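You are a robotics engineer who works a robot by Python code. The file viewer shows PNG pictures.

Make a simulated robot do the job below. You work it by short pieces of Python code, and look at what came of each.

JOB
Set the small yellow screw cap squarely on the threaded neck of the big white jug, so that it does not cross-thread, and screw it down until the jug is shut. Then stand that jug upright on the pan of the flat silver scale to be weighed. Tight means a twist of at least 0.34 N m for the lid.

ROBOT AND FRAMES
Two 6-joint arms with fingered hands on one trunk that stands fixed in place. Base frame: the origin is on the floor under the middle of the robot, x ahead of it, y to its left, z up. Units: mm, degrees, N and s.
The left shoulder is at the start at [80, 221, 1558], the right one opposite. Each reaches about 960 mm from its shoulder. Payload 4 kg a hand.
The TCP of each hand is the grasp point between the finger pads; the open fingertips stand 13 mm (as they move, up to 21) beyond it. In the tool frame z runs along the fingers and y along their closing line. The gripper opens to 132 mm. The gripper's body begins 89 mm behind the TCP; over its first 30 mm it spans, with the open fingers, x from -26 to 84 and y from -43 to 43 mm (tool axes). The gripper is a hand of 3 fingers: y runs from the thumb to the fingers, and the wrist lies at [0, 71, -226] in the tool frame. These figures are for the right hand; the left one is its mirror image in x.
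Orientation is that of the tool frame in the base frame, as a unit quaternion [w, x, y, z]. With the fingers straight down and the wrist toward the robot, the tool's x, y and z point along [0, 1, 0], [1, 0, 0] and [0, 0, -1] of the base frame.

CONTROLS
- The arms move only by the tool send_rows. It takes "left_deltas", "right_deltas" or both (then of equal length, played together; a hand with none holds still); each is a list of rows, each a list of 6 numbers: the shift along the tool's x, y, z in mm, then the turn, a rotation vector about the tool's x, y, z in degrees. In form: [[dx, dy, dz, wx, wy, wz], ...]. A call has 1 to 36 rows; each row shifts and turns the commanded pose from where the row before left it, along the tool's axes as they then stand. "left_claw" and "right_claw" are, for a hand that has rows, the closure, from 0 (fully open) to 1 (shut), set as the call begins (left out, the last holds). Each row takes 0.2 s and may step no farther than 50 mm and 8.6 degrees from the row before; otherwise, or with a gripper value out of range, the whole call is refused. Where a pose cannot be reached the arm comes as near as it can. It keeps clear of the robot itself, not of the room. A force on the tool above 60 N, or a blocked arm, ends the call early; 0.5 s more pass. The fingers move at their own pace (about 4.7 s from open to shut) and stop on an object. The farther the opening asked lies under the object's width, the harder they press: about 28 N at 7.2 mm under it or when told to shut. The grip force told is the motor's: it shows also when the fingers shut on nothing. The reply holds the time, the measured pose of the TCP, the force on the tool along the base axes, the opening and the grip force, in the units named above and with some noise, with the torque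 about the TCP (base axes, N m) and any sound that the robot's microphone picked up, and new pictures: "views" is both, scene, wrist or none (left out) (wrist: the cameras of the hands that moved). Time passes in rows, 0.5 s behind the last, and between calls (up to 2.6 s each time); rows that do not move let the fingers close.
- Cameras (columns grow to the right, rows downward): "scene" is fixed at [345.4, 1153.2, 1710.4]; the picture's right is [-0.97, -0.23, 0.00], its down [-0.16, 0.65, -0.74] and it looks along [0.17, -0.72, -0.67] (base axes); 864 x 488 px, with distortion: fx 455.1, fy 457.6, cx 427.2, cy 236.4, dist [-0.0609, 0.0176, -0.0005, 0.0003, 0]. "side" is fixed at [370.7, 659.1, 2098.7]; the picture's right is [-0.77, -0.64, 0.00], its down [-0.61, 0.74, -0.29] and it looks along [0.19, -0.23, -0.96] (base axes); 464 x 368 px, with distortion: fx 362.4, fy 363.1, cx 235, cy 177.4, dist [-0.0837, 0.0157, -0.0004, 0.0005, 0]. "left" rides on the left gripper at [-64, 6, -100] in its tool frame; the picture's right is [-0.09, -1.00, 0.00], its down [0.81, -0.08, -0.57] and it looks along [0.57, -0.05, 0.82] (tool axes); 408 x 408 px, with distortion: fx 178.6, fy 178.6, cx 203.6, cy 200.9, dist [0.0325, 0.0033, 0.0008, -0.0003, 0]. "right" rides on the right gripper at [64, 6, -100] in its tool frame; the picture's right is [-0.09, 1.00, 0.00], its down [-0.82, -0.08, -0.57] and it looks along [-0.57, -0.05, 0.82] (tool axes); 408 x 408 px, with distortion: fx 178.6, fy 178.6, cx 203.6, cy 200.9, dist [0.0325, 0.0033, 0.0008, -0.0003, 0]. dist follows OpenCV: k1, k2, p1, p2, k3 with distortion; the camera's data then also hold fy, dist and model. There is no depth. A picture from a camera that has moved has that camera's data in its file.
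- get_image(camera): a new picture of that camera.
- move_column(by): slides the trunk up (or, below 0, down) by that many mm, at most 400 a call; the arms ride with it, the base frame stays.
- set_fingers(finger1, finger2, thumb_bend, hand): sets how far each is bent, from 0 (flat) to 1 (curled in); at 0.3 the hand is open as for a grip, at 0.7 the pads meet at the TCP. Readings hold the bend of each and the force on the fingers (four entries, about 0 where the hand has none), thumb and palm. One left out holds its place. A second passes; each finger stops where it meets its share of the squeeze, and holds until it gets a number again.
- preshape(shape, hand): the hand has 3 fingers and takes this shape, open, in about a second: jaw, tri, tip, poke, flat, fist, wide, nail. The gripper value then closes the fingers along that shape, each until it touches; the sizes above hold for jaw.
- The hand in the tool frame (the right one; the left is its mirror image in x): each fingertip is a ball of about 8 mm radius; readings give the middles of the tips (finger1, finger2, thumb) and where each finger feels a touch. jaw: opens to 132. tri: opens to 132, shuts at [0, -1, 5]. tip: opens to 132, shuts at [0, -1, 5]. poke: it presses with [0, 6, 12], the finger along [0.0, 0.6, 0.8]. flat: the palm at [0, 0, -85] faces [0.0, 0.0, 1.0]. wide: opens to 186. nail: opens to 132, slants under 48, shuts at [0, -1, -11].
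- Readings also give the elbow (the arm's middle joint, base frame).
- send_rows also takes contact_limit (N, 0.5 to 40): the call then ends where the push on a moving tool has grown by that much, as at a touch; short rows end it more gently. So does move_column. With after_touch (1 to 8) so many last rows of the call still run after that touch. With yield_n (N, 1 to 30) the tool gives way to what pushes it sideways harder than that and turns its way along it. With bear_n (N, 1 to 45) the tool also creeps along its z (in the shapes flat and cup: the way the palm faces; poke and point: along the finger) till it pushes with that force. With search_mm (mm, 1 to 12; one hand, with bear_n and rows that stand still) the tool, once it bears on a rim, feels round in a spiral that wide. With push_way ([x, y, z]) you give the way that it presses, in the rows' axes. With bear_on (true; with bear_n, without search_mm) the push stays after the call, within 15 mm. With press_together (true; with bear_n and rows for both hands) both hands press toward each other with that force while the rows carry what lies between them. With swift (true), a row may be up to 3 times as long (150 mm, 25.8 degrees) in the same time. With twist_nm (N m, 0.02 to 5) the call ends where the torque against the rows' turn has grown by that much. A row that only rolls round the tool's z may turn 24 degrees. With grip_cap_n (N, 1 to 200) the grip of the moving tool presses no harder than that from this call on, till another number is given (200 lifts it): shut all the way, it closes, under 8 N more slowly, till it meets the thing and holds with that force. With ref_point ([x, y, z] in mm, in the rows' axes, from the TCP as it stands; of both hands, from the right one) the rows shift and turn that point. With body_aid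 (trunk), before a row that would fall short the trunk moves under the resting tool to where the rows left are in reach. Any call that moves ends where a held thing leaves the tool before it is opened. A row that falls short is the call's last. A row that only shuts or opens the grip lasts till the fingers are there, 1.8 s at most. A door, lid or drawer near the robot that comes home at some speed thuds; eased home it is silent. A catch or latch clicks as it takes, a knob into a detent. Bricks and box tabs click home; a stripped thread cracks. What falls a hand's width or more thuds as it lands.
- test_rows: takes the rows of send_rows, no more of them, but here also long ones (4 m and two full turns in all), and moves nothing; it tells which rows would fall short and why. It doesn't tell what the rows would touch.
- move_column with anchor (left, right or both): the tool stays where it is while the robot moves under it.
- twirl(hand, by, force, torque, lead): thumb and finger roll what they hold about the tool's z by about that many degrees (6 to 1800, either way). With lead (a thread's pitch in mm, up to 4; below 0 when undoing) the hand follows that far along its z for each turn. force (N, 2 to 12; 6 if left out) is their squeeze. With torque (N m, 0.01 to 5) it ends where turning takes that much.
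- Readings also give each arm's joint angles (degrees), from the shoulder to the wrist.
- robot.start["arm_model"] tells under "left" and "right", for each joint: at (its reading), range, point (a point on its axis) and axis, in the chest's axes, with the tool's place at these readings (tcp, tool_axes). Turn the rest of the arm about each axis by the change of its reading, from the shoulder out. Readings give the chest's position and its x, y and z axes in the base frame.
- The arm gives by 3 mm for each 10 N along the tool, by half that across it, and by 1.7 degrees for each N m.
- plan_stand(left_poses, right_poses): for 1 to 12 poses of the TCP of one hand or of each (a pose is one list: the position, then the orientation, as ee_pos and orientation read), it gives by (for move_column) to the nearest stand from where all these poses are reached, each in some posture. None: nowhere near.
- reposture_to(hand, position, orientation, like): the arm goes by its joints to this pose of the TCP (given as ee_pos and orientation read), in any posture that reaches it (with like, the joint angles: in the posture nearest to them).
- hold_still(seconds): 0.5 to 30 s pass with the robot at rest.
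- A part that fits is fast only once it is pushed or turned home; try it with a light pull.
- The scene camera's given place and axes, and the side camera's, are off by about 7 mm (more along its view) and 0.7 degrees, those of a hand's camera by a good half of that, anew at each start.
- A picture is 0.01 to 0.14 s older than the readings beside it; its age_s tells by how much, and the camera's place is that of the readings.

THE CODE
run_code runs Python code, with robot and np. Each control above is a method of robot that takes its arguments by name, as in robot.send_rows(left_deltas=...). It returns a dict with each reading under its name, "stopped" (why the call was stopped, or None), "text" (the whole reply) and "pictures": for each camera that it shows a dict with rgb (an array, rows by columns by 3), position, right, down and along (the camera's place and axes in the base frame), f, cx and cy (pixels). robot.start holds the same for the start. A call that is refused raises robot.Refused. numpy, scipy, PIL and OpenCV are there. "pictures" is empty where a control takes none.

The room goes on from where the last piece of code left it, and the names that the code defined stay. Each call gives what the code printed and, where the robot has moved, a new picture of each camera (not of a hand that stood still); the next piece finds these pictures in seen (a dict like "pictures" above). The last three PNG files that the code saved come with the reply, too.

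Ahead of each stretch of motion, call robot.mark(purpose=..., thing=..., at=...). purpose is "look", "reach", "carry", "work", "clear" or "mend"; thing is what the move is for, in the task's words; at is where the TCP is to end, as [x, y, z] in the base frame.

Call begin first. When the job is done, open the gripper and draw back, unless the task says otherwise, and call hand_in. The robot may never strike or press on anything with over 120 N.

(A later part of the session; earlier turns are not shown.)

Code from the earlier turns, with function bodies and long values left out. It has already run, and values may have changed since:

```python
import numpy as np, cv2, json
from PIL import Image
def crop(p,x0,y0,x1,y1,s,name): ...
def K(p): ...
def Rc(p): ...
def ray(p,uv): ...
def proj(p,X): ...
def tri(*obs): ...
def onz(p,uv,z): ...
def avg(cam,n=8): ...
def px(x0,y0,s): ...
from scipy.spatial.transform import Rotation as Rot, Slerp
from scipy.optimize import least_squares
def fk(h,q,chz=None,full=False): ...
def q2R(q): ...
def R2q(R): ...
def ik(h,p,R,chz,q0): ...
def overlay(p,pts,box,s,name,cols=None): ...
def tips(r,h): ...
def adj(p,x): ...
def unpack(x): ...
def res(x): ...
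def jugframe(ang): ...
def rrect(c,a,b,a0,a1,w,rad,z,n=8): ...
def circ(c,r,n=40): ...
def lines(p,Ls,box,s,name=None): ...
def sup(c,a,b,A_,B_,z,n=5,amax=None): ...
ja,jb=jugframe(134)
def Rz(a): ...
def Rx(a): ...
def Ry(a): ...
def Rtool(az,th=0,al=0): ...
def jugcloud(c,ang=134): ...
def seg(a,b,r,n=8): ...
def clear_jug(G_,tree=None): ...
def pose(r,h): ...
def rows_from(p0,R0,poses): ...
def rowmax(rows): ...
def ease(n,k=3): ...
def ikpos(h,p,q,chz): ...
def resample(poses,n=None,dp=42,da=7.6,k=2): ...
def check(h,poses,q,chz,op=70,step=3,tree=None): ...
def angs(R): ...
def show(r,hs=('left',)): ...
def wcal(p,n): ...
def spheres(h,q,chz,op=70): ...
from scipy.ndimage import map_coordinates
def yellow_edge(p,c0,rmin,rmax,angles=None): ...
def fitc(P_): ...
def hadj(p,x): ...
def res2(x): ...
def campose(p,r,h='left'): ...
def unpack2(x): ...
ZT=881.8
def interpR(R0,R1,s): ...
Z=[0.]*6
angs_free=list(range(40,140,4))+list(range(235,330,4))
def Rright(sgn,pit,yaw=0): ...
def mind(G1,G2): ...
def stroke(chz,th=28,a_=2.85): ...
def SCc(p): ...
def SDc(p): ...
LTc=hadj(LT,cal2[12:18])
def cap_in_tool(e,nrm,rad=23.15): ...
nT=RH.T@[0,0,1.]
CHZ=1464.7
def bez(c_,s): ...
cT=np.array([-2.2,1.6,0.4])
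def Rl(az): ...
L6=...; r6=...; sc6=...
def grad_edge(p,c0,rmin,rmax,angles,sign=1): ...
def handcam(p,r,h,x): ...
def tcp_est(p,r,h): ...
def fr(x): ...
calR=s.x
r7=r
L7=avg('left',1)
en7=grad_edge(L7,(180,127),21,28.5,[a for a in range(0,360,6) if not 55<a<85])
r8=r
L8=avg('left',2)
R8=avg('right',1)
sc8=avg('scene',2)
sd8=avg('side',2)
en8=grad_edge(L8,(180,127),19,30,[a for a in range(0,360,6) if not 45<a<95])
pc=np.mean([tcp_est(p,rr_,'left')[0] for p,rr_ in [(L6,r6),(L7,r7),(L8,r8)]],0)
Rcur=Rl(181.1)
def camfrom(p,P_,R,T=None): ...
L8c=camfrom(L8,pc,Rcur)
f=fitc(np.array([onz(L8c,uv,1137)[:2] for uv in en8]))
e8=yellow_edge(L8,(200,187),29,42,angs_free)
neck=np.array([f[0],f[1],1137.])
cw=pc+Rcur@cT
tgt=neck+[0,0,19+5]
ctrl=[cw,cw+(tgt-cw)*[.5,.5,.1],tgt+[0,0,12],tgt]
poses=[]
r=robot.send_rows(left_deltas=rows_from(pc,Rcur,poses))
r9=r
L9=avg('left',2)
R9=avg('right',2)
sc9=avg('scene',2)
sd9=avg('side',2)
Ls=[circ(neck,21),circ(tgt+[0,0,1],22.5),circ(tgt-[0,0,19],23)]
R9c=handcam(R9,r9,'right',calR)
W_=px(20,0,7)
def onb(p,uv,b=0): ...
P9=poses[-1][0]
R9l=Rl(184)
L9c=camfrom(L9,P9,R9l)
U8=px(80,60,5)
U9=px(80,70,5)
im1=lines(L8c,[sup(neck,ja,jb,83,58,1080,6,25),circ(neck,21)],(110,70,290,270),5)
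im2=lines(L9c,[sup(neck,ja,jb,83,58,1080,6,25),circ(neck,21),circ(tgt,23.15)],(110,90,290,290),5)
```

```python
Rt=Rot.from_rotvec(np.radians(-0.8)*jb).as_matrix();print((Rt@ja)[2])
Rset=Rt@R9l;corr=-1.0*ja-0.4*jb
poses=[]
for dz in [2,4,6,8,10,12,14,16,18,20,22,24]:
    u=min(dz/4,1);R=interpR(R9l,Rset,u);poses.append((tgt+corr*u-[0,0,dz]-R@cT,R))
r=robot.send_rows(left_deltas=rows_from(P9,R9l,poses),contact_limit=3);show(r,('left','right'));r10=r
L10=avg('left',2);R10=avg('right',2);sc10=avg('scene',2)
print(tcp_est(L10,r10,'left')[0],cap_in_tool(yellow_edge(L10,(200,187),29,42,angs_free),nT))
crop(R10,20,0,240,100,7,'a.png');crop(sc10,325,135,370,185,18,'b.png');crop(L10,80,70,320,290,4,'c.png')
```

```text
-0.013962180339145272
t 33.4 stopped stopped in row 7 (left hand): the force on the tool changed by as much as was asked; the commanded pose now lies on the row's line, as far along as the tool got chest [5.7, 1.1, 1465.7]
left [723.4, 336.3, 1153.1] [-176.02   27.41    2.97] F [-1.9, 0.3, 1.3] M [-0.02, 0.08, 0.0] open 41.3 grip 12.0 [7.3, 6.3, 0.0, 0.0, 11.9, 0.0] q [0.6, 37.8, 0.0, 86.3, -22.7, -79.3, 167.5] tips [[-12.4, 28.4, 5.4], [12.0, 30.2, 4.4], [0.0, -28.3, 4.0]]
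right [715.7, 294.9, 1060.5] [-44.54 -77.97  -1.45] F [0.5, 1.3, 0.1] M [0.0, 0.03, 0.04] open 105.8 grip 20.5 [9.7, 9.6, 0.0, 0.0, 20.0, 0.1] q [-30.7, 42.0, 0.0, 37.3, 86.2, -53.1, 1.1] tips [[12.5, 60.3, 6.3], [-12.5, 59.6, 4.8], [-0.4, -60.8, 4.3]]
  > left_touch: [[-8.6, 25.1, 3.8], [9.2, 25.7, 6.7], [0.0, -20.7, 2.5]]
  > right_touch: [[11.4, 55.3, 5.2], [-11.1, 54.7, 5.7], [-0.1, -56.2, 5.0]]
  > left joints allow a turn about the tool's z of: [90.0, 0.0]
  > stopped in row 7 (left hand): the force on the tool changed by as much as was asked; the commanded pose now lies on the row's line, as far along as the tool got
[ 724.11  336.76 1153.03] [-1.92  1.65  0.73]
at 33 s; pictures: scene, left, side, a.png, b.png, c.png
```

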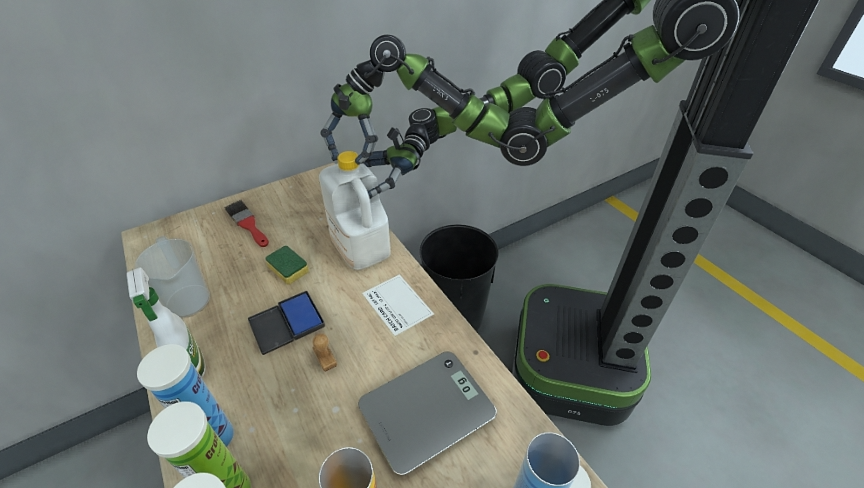

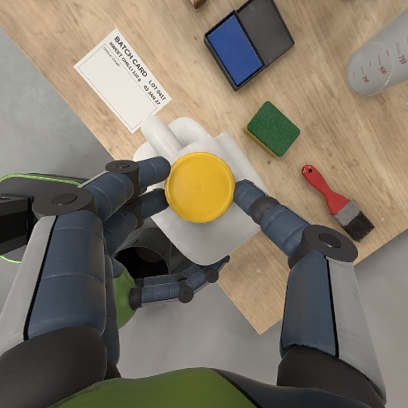

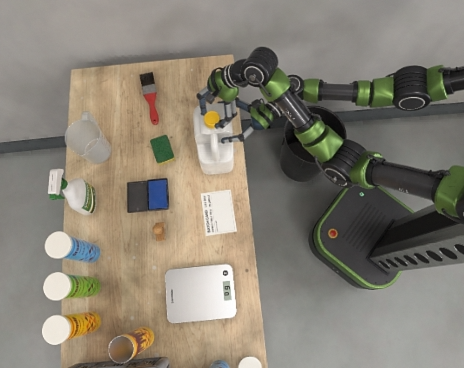

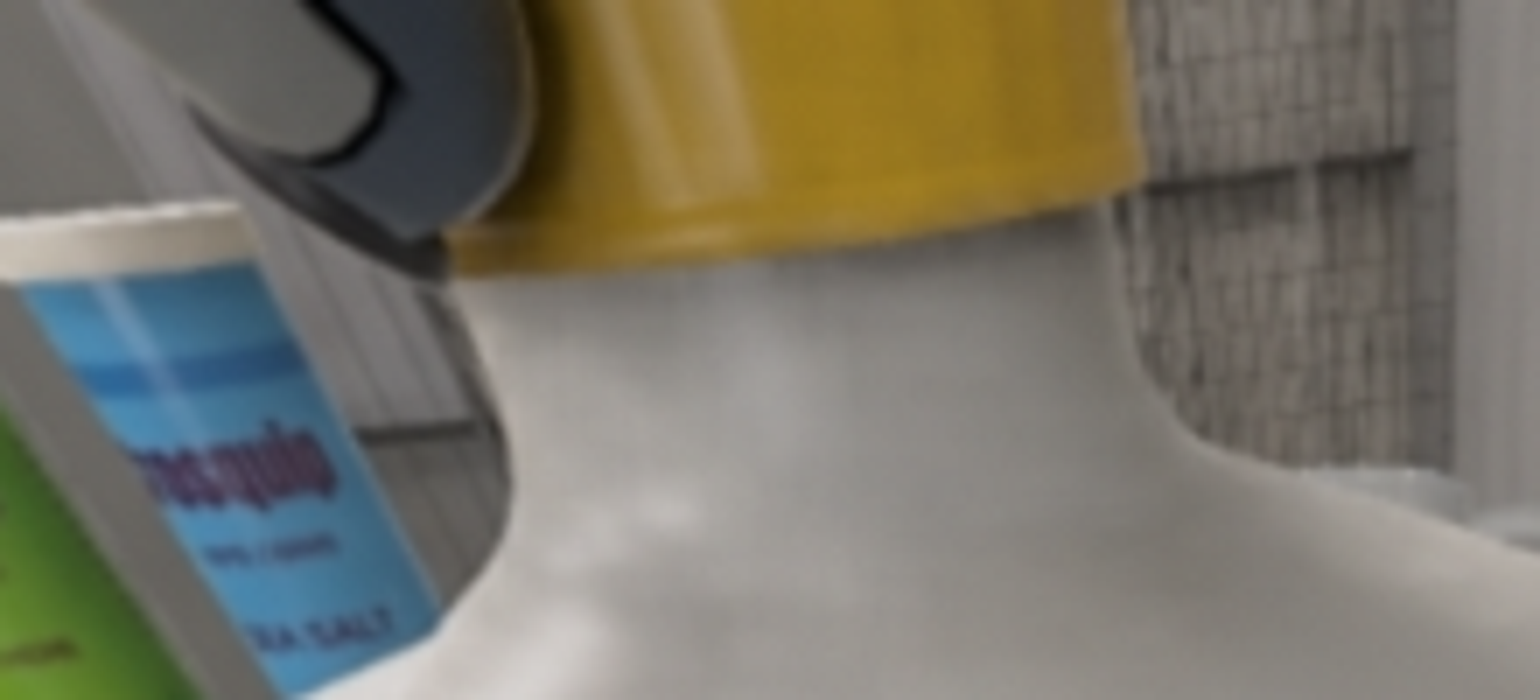

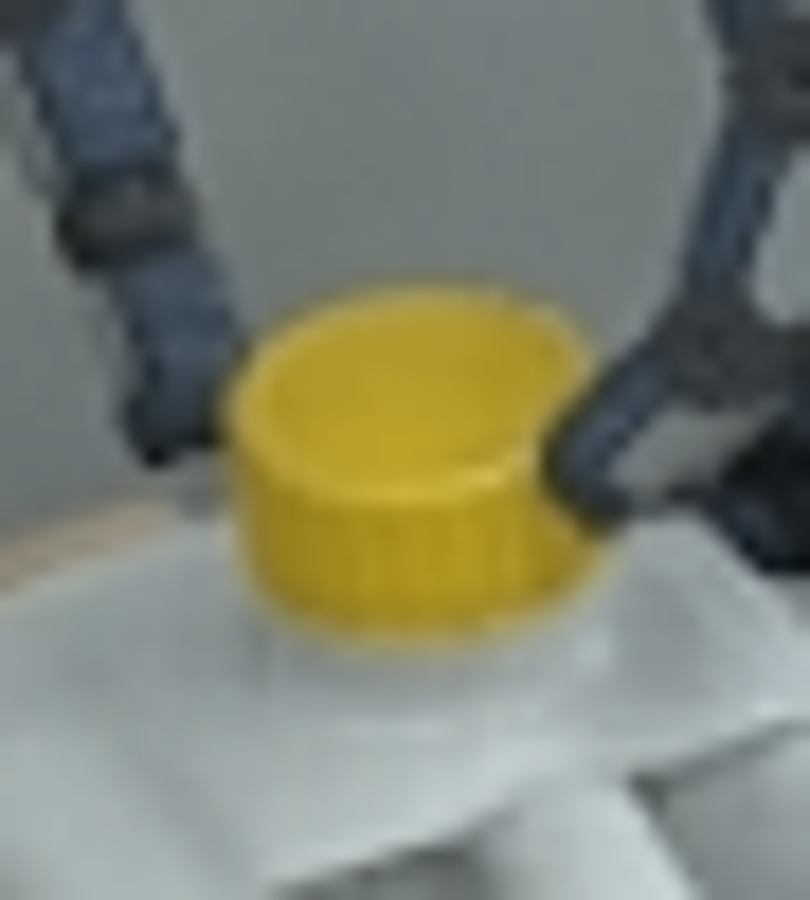

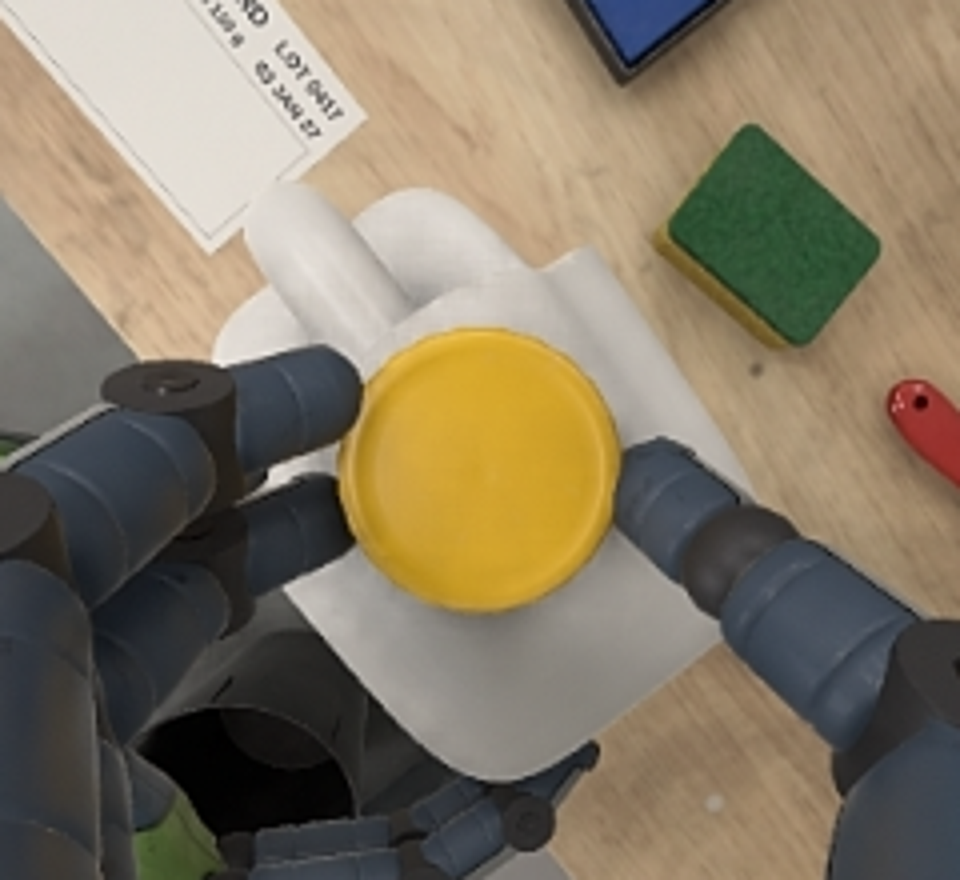

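```python
def wrows(R,ds): return [[float(v) for v in np.r_[R.T@np.array(d,float),0,0,0]] for d in ds]
r=robot.send_rows(left_deltas=wrows(Rset,[[-0.7,0.05,-.3],[-0.3,0.05,-1]]+[[0,0,-1.5]]*9),contact_limit=4);show(r,('left','right'));r11=r
L11=avg('left',2);R11=avg('right',2);sc11=avg('scene',2)
print(tcp_est(L11,r11,'left')[0],cap_in_tool(yellow_edge(L11,(200,187),29,42,angs_free),nT))
crop(R11,20,0,240,100,7,'a.png');crop(sc11,325,135,370,185,18,'b.png')
```

```text
t 34.8 stopped stopped in row 5 (left hand): the force on the tool changed by as much as was asked; the commanded pose now lies on the row's line, as far along as the tool got chest [5.9, 1.1, 1465.6]
left [723.0, 336.2, 1153.0] [-175.84   27.41    3.02] F [1.5, 0.2, 1.9] M [-0.04, 0.07, -0.02] open 41.2 grip 11.3 [6.7, 5.7, 0.0, 0.0, 12.9, 0.0] q [0.6, 37.7, 0.0, 86.5, -22.7, -79.4, 167.5] tips [[-12.4, 28.4, 5.4], [12.0, 30.2, 4.4], [0.0, -28.3, 4.0]]
right [715.7, 295.0, 1060.5] [-44.54 -77.97  -1.45] F [-0.4, 1.9, 0.1] M [0.0, -0.01, 0.04] open 105.7 grip 19.9 [9.7, 9.5, 0.0, 0.1, 20.3, 0.1] q [-30.7, 41.9, 0.0, 37.5, 86.2, -53.1, 1.2] tips [[12.5, 60.3, 6.3], [-12.5, 59.6, 4.8], [-0.4, -60.8, 4.3]]
  > left_touch: [[-8.8, 24.8, 3.8], [8.7, 25.1, 6.7], [0.7, -23.0, 2.8]]
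  > right_touch: [[11.6, 54.8, 4.5], [-11.3, 55.1, 5.5], [0.1, -56.7, 5.4]]
  > left joints allow a turn about the tool's z of: [90.0, 0.0]
  > stopped in row 5 (left hand): the force on the tool changed by as much as was asked; the commanded pose now lies on the row's line, as far along as the tool got
[ 723.76  336.62 1152.93] [-2.    1.31  0.66]
at 35 s; pictures: scene, side, a.png, b.png
```

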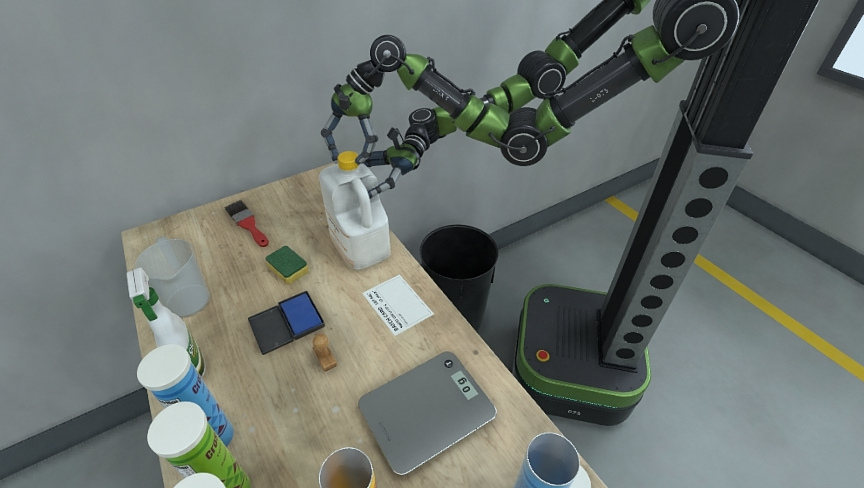

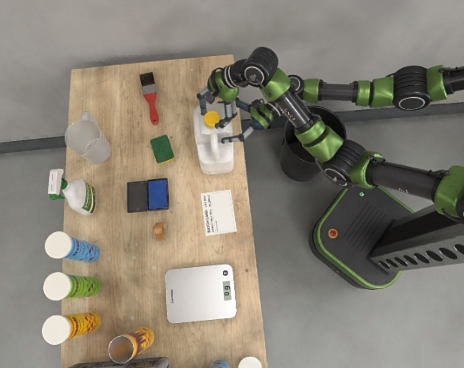

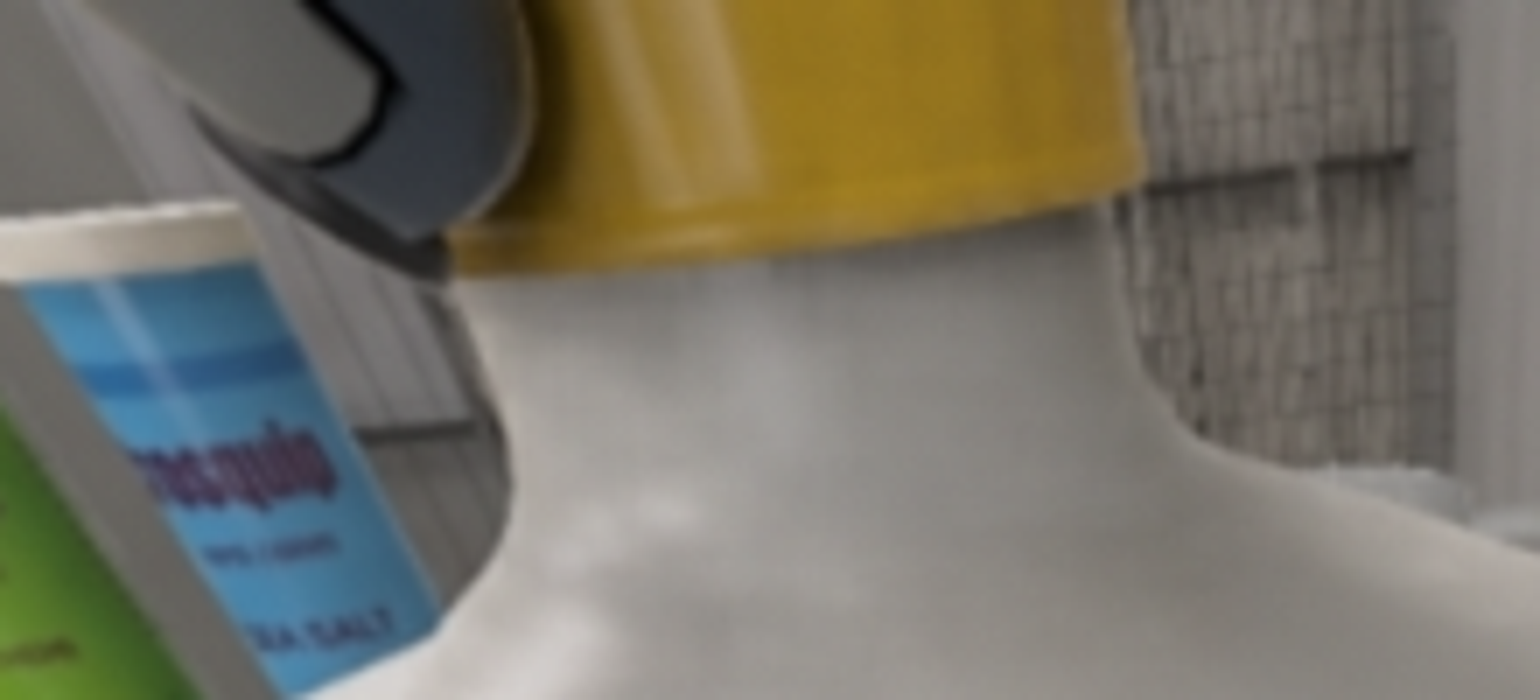

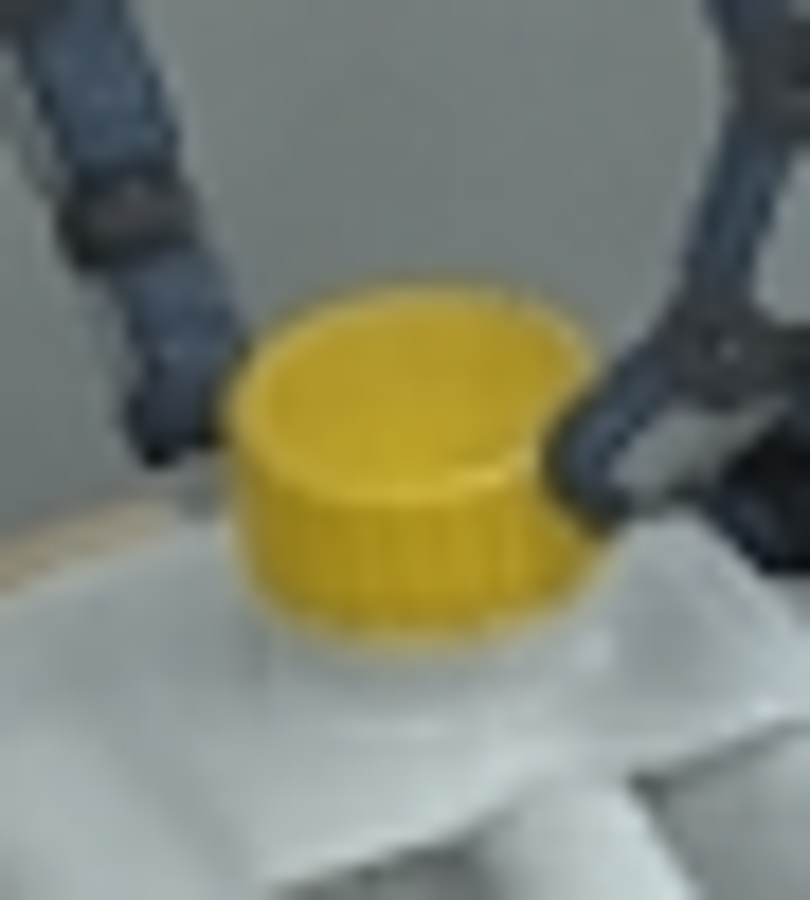

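```python
def col_edge(p,cols,y0,y1,fn):
    im=p.get('rgbf',p['rgb']).astype(float);g=fn(im);pts=[]
    for x in cols:
        yy=np.arange(y0(x),y1(x),.05);v=map_coordinates(g,[yy,np.full_like(yy,x)],order=1)
        th=(v[:20].mean()+v[-20:].mean())/2;i=np.where((v>th)==(v[0]>th))[0].max();pts.append([x,yy[i]])
    return np.array(pts)
yel=lambda im:(im[...,0]-im[...,2])/(im.sum(2)+1)
def cap_bottom(p,cols=range(88,180,2)):
    g=yel(p.get('rgbf',p['rgb']).astype(float));pts=[]
    for x in cols:
        w=np.where(g[:95,x]>.22)[0]
        if len(w)<4: continue
        y=w.max()
        if y>4: pts.append(col_edge(p,[x],lambda x:y-3.5,lambda x:y+5,yel)[0])
    return np.array(pts)
# neck centre as this camera sees it
nk=neck+[0,0,-.95]-.15*ja
def oncyl(p,uv,c_,rad,near=True):
    o,d=ray(p,uv);w=o[:2]-c_[:2];A_=d[:2]@d[:2];B_=w@d[:2];C_=w@w-rad**2;disc=B_*B_-A_*C_
    t=(-B_+(-1 if near else 1)*np.sqrt(max(disc,0)))/A_;P_=o+d*t-c_;return np.array([P_@ja,P_@jb,P_[2]])
def capz(p,verbose=True):
    Pb=np.array([oncyl(R9c,uv,nk,23.4) for uv in cap_bottom(p)])
    s=least_squares(lambda x:x[0]+x[1]*Pb[:,0]+x[2]*Pb[:,1]-Pb[:,2],[np.median(Pb[:,2]),0,0],loss='cauchy',f_scale=.05)
    if verbose: print('n',len(Pb),'median z',np.median(Pb[:,2]).round(2),'plane',s.x[0].round(2),'tilt deg',np.degrees(s.x[1:]).round(2),'rms',np.std(s.fun).round(3))
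    return Pb
for p in (R10,R11): Pb=capz(p)
print(Pb[::5])
def wimg(c_,p): q=dict(c_);q['rgb']=p['rgb'];return q
im1=lines(wimg(R9c,R8),[circ(nk,21.2)],(50,0,210,70),9);im2=lines(wimg(R9c,R11),[circ(nk,21.2),circ(nk+[0,0,np.median(Pb[:,2])],23.4)],(50,0,210,70),9)
Image.fromarray(np.vstack([im1,im2])).save('a.png')
```

```text
n 46 median z -3.18 plane -2.87 tilt deg [0.35 0.73] rms 0.047
n 46 median z -3.17 plane -2.88 tilt deg [0.33 0.7 ] rms 0.04
[[ 12.11 -20.02  -3.1 ]
 [  7.37 -22.21  -3.1 ]
 [  3.23 -23.18  -3.14]
 [ -0.55 -23.39  -3.28]
 [ -4.27 -23.01  -3.19]
 [ -7.85 -22.05  -3.18]
 [-11.37 -20.45  -3.15]
 [-14.85 -18.08  -3.21]
 [-18.37 -14.49  -3.22]
 [-21.96  -8.08  -3.11]]
at 35 s; pictures: a.png
```

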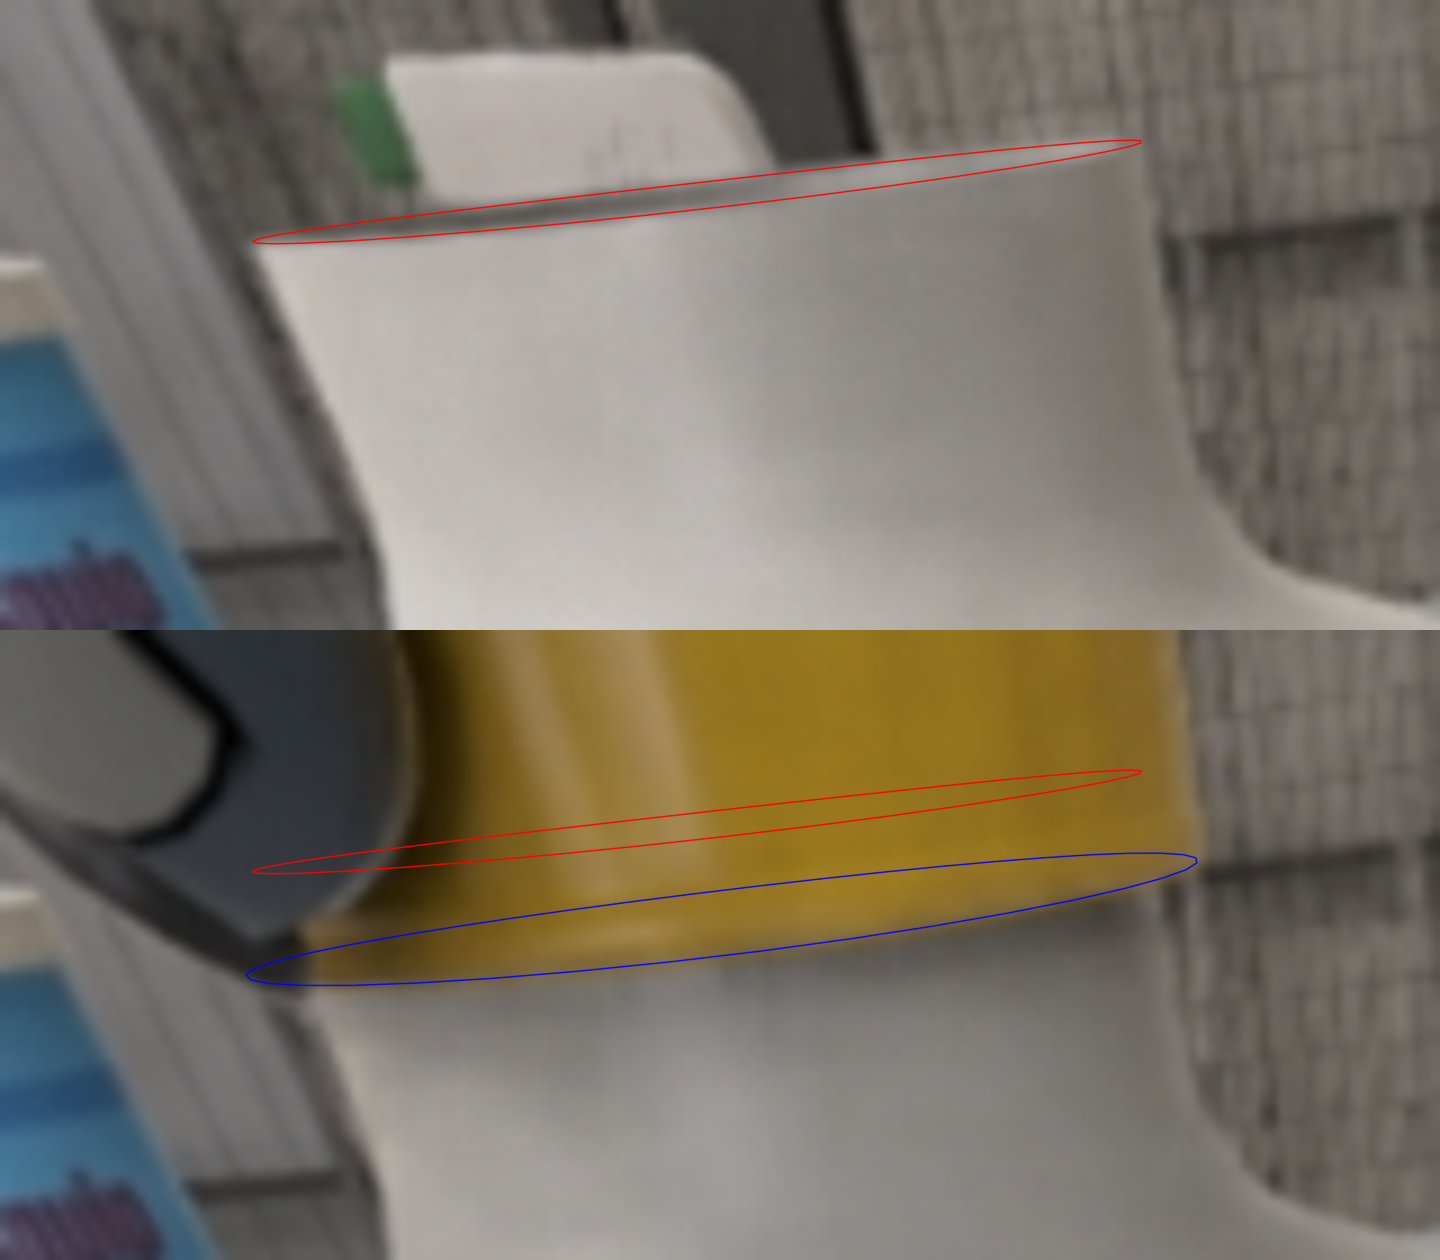

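```python
cT=np.array([-2.05,1.5,0.5]);dn=Rset.T@[0,0,-1.]
def turnrows(steps,dn=dn,c_=cT,lead=0.):
    rows=[]
    for a in steps:
        Rr=Rot.from_rotvec(np.radians(a)*dn).as_matrix();rows.append([float(v) for v in np.r_[c_-Rr@c_+dn*lead*a/360,a*dn]])
    return rows
print(robot.test_rows(left_deltas=turnrows([96]+[2]*10))['text'])
steps=[4,6]+[8.3]*10+[7]
t=robot.test_rows(left_deltas=turnrows(steps))['text'];print(sum(steps),t)
if t.startswith('every row'):
    robot.mark(purpose='work',thing='small yellow screw cap',at=[float(neck[0]),float(neck[1]),1152.])
    r=robot.send_rows(left_deltas=turnrows(steps),bear_n=4,push_way=[float(v) for v in dn],twist_nm=0.3);show(r,('left','right'));r12=r
    L12=avg('left',2);R12=avg('right',2);sc12=avg('scene',2)
    print(tcp_est(L12,r12,'left')[0],cap_in_tool(yellow_edge(L12,(200,187),29,42,angs_free),nT));capz(R12)
    crop(R12,20,0,240,100,7,'a.png');crop(sc12,325,135,370,185,18,'b.png')
```

```text
left hand would fall short: row 9, 10, 11 (row 9: joint 5 at its end (1 is at the shoulder); short by 2.0 mm and 3.0 degrees; the last pose is in reach with the trunk moved by 100.0 mm; with body_aid the robot looks for a place from which the rows are in reach)
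left fingertips at the last pose, as now bent (base frame): [[743.0, 359.0, 1153.0], [723.0, 368.0, 1142.0], [710.0, 311.0, 1151.0]]
100.0 every row is in reach
left fingertips at the last pose, as now bent (base frame): [[736.0, 363.0, 1153.0], [714.0, 366.0, 1142.0], [717.0, 308.0, 1151.0]]
t 38.0 stopped None chest [3.8, 1.9, 1464.0]
left [719.2, 337.8, 1150.9] [84.29 27.52  3.21] F [-1.5, 1.6, 2.7] M [0.12, -0.02, 0.05] open 41.7 grip 12.8 [6.8, 7.3, 0.0, 0.0, 11.7, 0.0] q [20.9, 39.9, 0.0, 82.2, 54.3, -110.3, 77.9] tips [[-12.4, 28.4, 5.4], [12.0, 30.2, 4.4], [0.0, -28.3, 4.0]]
right [715.7, 294.8, 1060.5] [-45.18 -77.92  -1.07] F [0.0, 1.0, 0.5] M [-0.05, 0.02, -0.04] open 105.5 grip 20.0 [9.9, 9.8, 0.0, 0.1, 19.7, 0.0] q [-30.6, 41.8, 0.0, 37.6, 86.2, -53.0, 1.2] tips [[12.2, 60.5, 5.1], [-12.0, 60.5, 4.5], [-0.4, -60.8, 4.3]]
  > left_touch: [[-10.0, 23.7, 4.3], [8.3, 25.1, 6.0], [0.1, -21.6, 3.0]]
  > right_touch: [[11.1, 55.7, 4.7], [-11.7, 55.2, 6.3], [0.0, -54.1, 5.8]]
  > left joints allow a turn about the tool's z of: [10.0, -100.0]
[ 719.71  337.67 1151.09] [-2.57  1.59  0.03]
n 46 median z -4.25 plane -4.14 tilt deg [0.08 0.27] rms 0.047
at 38 s; pictures: scene, left, side, a.png, b.png
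```

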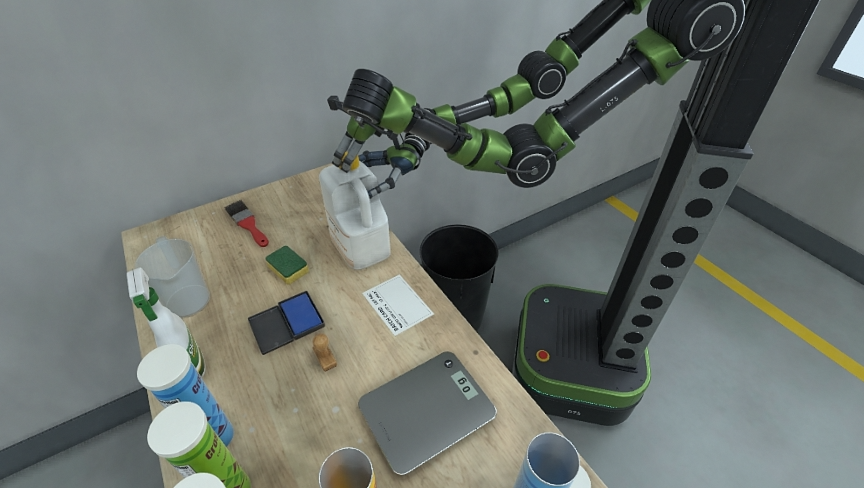

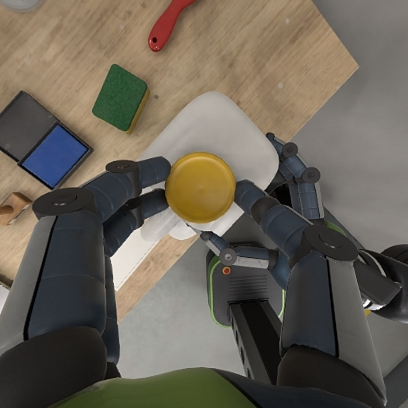

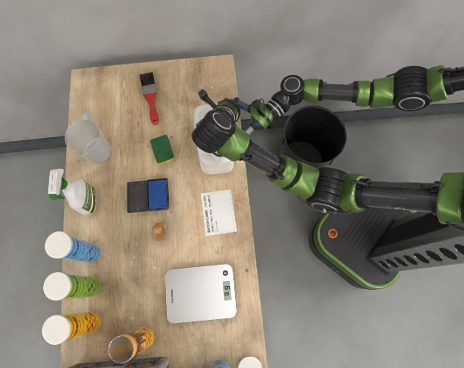

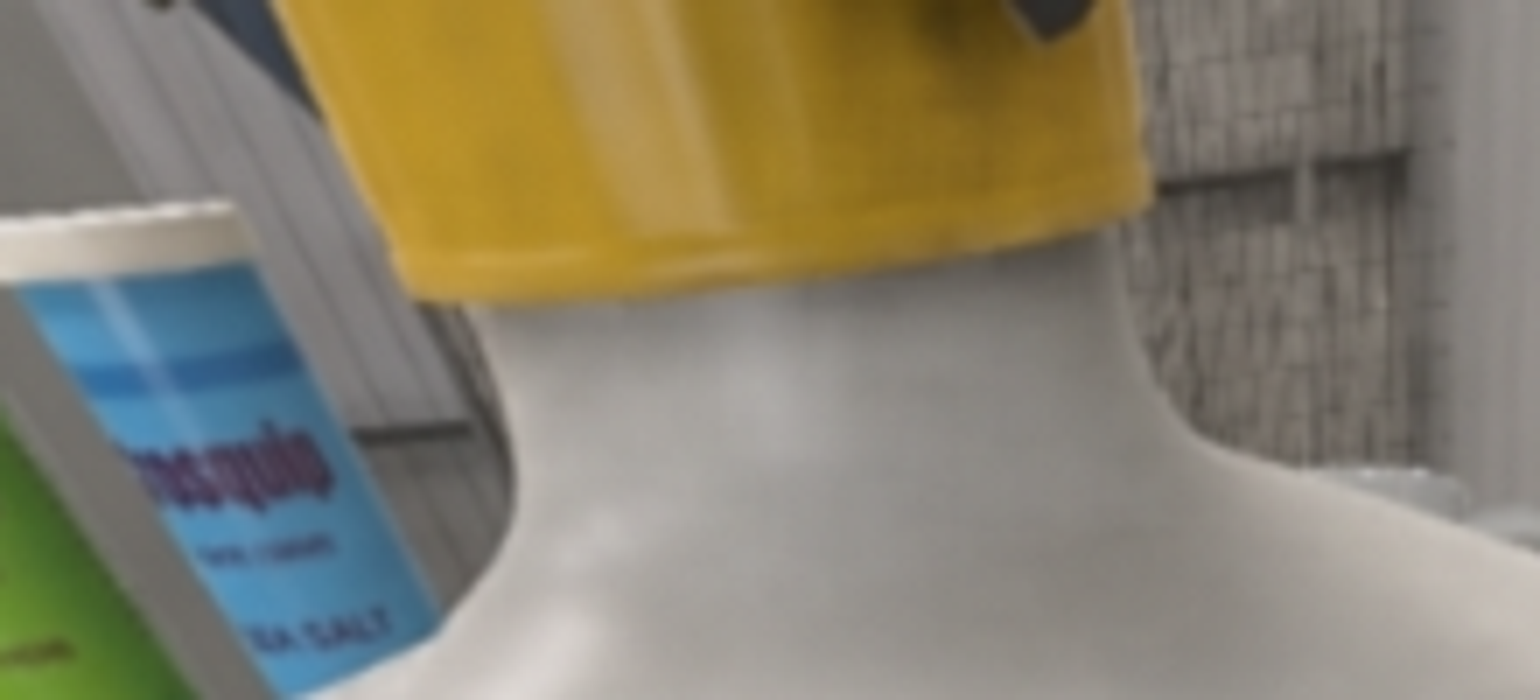

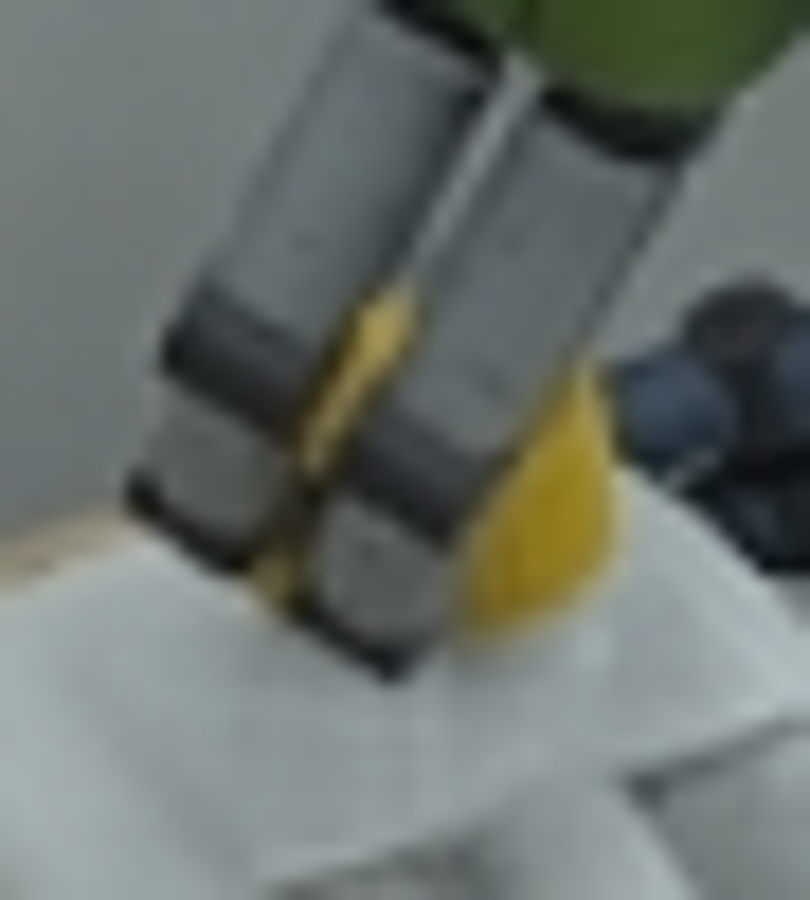

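```python
def rng(th,a_,z=1147):
    def okk(az,q):
        R=Rtool(az,th,a_);p=np.r_[neck[:2],z]-R[:,2]*4.6
        q,e=ik('left',p,R,CHZ,q);return e<.2 and abs(q[5])<113 and abs(q[6])<170,q
    out=[]
    for st in (1,-1):
        az=130;q=np.array([10,37,0,90,15,-85,120.])
        while True:
            o,q=okk(az+st*2,q)
            if not o or abs(az)>400: break
            az+=2*st
        out.append(az)
    return out
for th in [20,27.5,34]:
    print(th,[(a_,rng(th,a_)) for a_ in [-3,0,3]])
```

```text
20 [(-3, [184, 84]), (0, [184, 86]), (3, [184, 86])]
27.5 [(-3, [184, 78]), (0, [184, 78]), (3, [186, 80])]
34 [(-3, [184, 72]), (0, [186, 74]), (3, [186, 74])]
at 38 s; pictures: none, as the robot has not moved
```

```python
ax_=[tcp_est(p,rr_,'left')[0]+q2R(rr_['left_orientation'])@cT for p,rr_ in [(L10,r10),(L11,r11),(L12,r12)]];print(ax_)
AX=np.mean(ax_,0)[:2]
gT=np.array([0,1.0,4.6])   # middle of the grasp in the tool frame
TH,AL=28,1.0;dn2=Rtool(0,TH,AL).T@[0,0,-1.]
total=100.
def regrip(rprev,Lprev,zmid,az1=185,grip=16):
    pc,Rcur=tcp_est(Lprev,rprev,'left');a0=angs(Rcur);a0[0]%=360;g0=pc+Rcur@gT;g1=np.r_[AX,zmid]
    n=int(np.ceil(abs(az1-a0[0])/8.3))+1;poses=[]
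    for s_ in ease(n,1):
        R=Rtool(*(a0+(np.array([az1,TH,AL])-a0)*s_));poses.append((g0+(g1-g0)*s_-R@gT,R))
    r=robot.send_rows(left_deltas=[Z]*2+rows_from(pc,Rcur,poses),left_claw=0.56);show(r)
    if r['stopped']: return r,False
    r=robot.send_rows(left_deltas=[Z],left_claw=1.0,grip_cap_n=grip);show(r)
    return r,(r['stopped'] is None and 37<r['left_opening']<46)
def turn(steps,tw=0.3):
    r=robot.send_rows(left_deltas=turnrows(steps,dn2,gT,lead=4.),twist_nm=tw);show(r,('left','right'))
    Lp=avg('left',1);Rp=avg('right',2);Pb=capz(Rp);crop(Rp,20,0,240,100,7,'a.png')
    return r,Lp,Rp,float(np.median(Pb[:,2]))
ZM0=1151.3-4.1+4.25-3.5    # grasp height = ZM0 + the skirt's depth as the right camera reads it
robot.mark(purpose='work',thing='small yellow screw cap',at=[float(AX[0]),float(AX[1]),1147.])
r,ok=regrip(r12,L12,ZM0-4.25);capz(avg('right',1))
STEPS=[5]+[8.4]*11+[5,3]
if ok: r13,L13,R13,d13=turn(STEPS)
```

```text
[array([ 722.49,  338.74, 1153.46]), array([ 722.14,  338.6 , 1153.36]), array([ 721.93,  338.92, 1151.52])]
t 42.6 stopped None chest [5.1, 0.6, 1463.7]
left [722.4, 335.8, 1145.6] [-175.29   27.65    0.83] F [-0.2, 0.0, 0.2] M [-0.01, -0.01, 0.05] open 58.0 grip 0.0 [0.0, 0.0, 0.1, 0.0, 0.0, 0.1] q [0.3, 38.7, 0.0, 83.8, -24.1, -80.3, 168.9] tips [[-12.2, 36.6, 4.8], [11.9, 36.9, 4.9], [-0.5, -38.2, 3.3]]
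  > right_touch: [[10.8, 55.0, 5.4], [-11.2, 55.0, 5.4], [-0.1, -55.0, 4.9]]
  > left joints allow a turn about the tool's z of: [90.0, 0.0]
t 44.1 stopped None chest [5.3, 0.6, 1463.7]
left [722.6, 335.5, 1146.1] [-175.13   27.73    0.78] F [1.0, -0.7, 0.6] M [-0.01, 0.05, 0.0] open 41.2 grip 16.2 [7.6, 6.4, 0.0, 0.0, 14.9, 0.0] q [0.2, 38.8, 0.0, 83.7, -24.2, -80.4, 169.0] tips [[-12.5, 27.6, 5.1], [12.2, 27.7, 4.1], [0.0, -28.3, 3.9]]
  > left_mean force: [0.43, 0.04, 0.0]
  > left_touch: [[-10.1, 23.1, 3.2], [9.4, 23.7, 5.3], [-1.5, -23.5, 3.9]]
  > right_mean force: [-0.84, 0.91, -0.13]
  > right_touch: [[10.8, 54.7, 5.0], [-11.5, 54.9, 6.3], [0.0, -55.1, 5.1]]
  > left joints allow a turn about the tool's z of: [90.0, 0.0]
n 41 median z -4.26 plane -4.68 tilt deg [-0.48 -0.89] rms 2.603
t 47.4 stopped None chest [3.7, 3.2, 1464.6]
left [718.9, 337.3, 1144.2] [79.52 28.25  1.15] F [-2.3, 1.7, 1.1] M [0.1, 0.0, 0.06] open 40.9 grip 16.2 [7.8, 8.7, 0.0, 0.0, 15.0, 0.1] q [20.9, 39.9, 0.0, 81.4, 53.6, -112.1, 73.4] tips [[-11.5, 28.4, 5.6], [12.2, 27.7, 4.1], [0.0, -28.3, 3.9]]
right [717.3, 294.7, 1061.4] [-45.1  -77.93  -0.99] F [1.0, -0.8, -0.4] M [0.05, 0.05, -0.09] open 104.9 grip 19.9 [10.0, 10.4, 0.0, 0.0, 19.1, 0.0] q [-30.6, 41.8, 0.0, 37.8, 86.2, -53.0, 1.3] tips [[12.2, 60.5, 5.1], [-12.0, 60.5, 4.5], [-0.4, -60.8, 4.3]]
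  > left_touch: [[-10.1, 22.9, 3.7], [8.4, 23.7, 6.5], [-1.1, -22.3, 3.1]]
  > right_touch: [[11.6, 54.6, 4.5], [-11.1, 55.7, 6.2], [0.0, -55.3, 4.9]]
  > left joints allow a turn about the tool's z of: [0.0, -100.0]
n 42 median z -5.28 plane -5.34 tilt deg [ 0.02 -0.16] rms 0.059
at 47 s; pictures: scene, left, side, a.png
```

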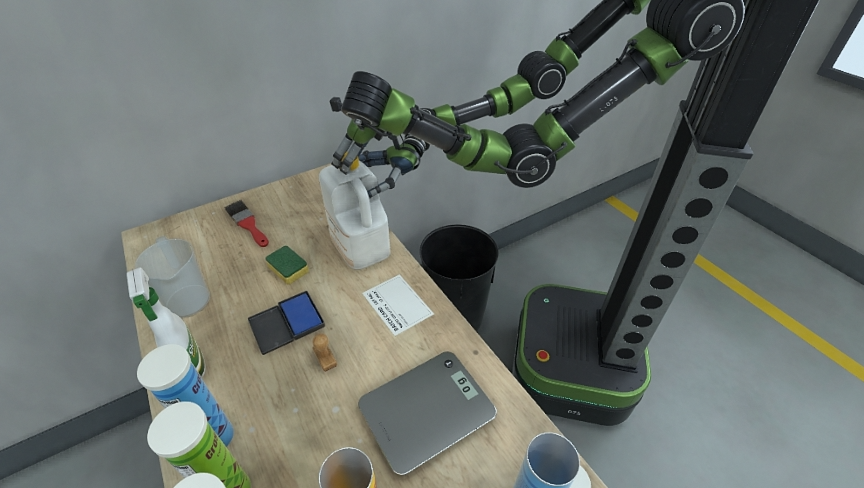

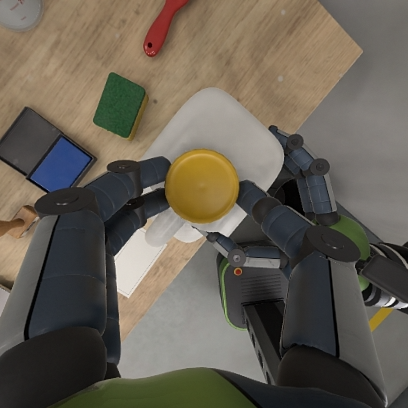

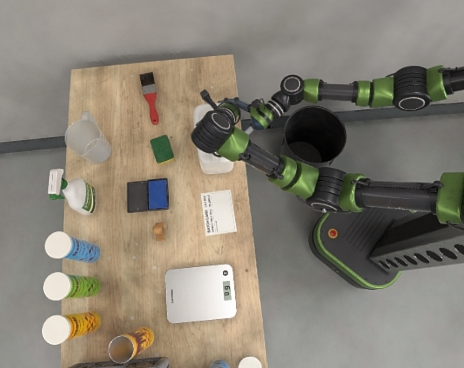

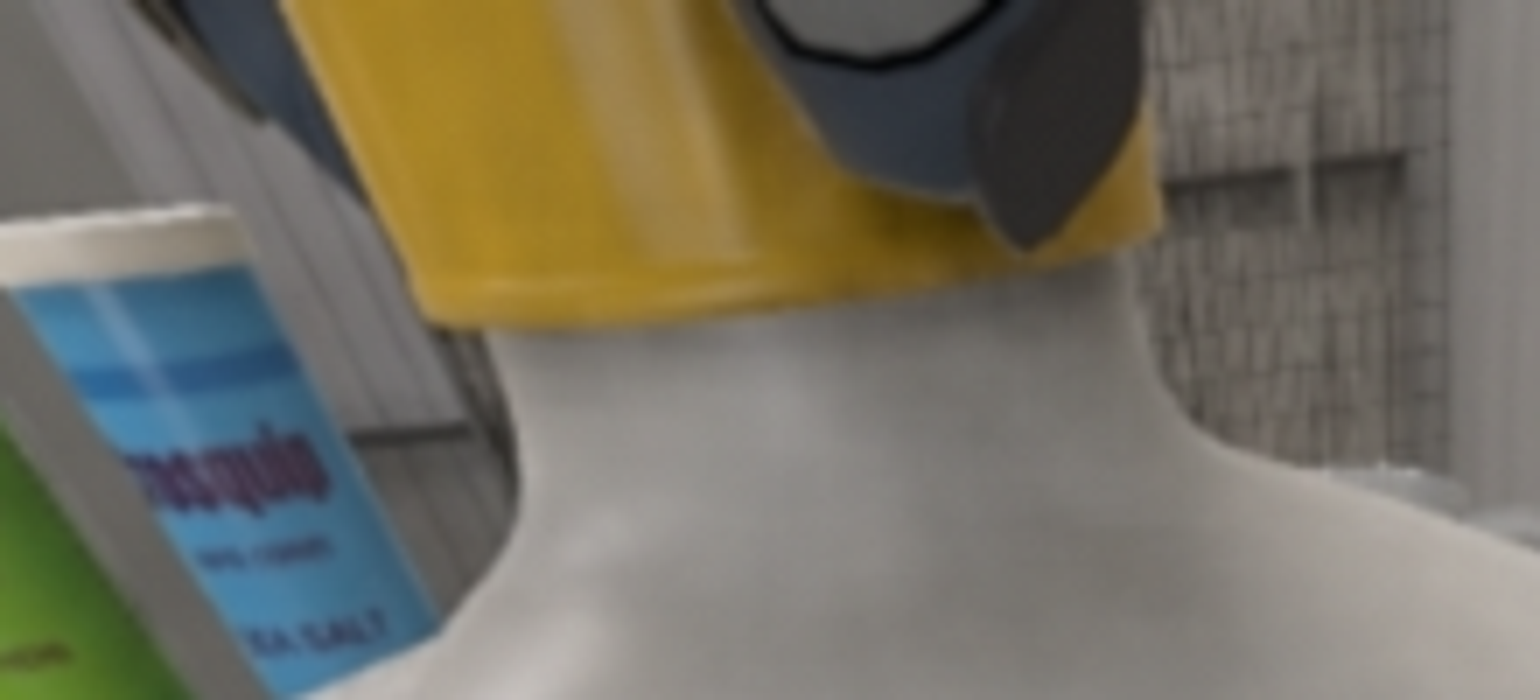

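```python
r,ok=regrip(r13,L13,ZM0+d13-1)
if ok: r14,L14,R14,d14=turn(STEPS)
```

```text
t 52.1 stopped None chest [4.8, 2.1, 1463.6]
left [722.7, 336.1, 1147.3] [-175.33   27.97    0.66] F [-0.8, 0.5, -0.5] M [0.0, 0.02, 0.02] open 57.6 grip 0.0 [0.0, 0.1, 0.0, 0.0, 0.0, 0.1] q [0.3, 38.9, 0.0, 83.5, -24.3, -80.2, 168.7] tips [[-11.8, 37.0, 4.8], [11.8, 36.1, 4.5], [0.2, -37.7, 3.5]]
  > right_touch: [[11.1, 55.9, 5.4], [-10.9, 55.0, 6.5], [-0.2, -56.4, 4.7]]
  > left joints allow a turn about the tool's z of: [90.0, 0.0]
t 54.2 stopped None chest [5.0, 2.3, 1463.6]
left [722.6, 336.3, 1146.8] [-175.35   27.89    0.57] F [1.5, 0.1, -0.8] M [-0.04, 0.01, 0.09] open 41.6 grip 15.9 [7.4, 7.3, 0.0, 0.0, 15.5, 0.0] q [0.3, 38.9, 0.0, 83.5, -24.2, -80.3, 168.8] tips [[-12.0, 27.3, 5.0], [12.1, 29.2, 5.4], [-0.3, -27.9, 3.3]]
  > left_mean force: [0.24, 0.39, -0.07]
  > left_touch: [[-10.0, 22.9, 4.4], [9.0, 24.6, 7.0], [0.4, -22.6, 3.4]]
  > right_mean force: [0.12, 0.42, 0.01]
  > right_touch: [[10.9, 56.0, 5.5], [-10.8, 55.6, 6.0], [0.1, -55.8, 4.4]]
  > left joints allow a turn about the tool's z of: [90.0, 0.0]
t 56.3 stopped stopped in row 9 (left hand): the torque grew by the amount asked; the commanded pose is now the measured one chest [4.5, 2.2, 1463.6]
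left [721.2, 336.0, 1147.0] [128.84  27.59   0.41] F [-0.2, 2.6, -0.2] M [0.02, 0.04, -0.04] open 41.0 grip 15.9 [8.2, 8.0, 0.0, 0.0, 14.1, 0.1] q [11.5, 31.7, 0.0, 96.7, 24.5, -86.5, 114.9] tips [[-12.0, 27.3, 5.0], [12.1, 29.2, 5.4], [-0.3, -27.9, 3.3]]
right [717.0, 294.7, 1061.4] [-45.6  -77.85  -1.19] F [0.6, 0.1, 0.6] M [-0.03, -0.04, 0.04] open 104.9 grip 20.2 [9.4, 9.8, 0.0, 0.1, 19.4, 0.0] q [-30.9, 41.4, 0.0, 38.4, 85.9, -52.2, 1.9] tips [[12.2, 60.5, 5.1], [-12.0, 60.5, 4.5], [-0.4, -60.8, 4.3]]
  > left_touch: [[-9.7, 22.4, 3.7], [9.1, 24.0, 5.6], [0.7, -22.0, 3.2]]
  > right_touch: [[10.8, 56.6, 4.4], [-10.9, 55.9, 5.5], [-1.3, -56.1, 4.9]]
  > left joints allow a turn about the tool's z of: [50.0, -50.0]
  > stopped in row 9 (left hand): the torque grew by the amount asked; the commanded pose is now the measured one
n 46 median z -6.08 plane -5.68 tilt deg [0.33 1.02] rms 0.038
at 56 s; pictures: scene, left, side, a.png
```

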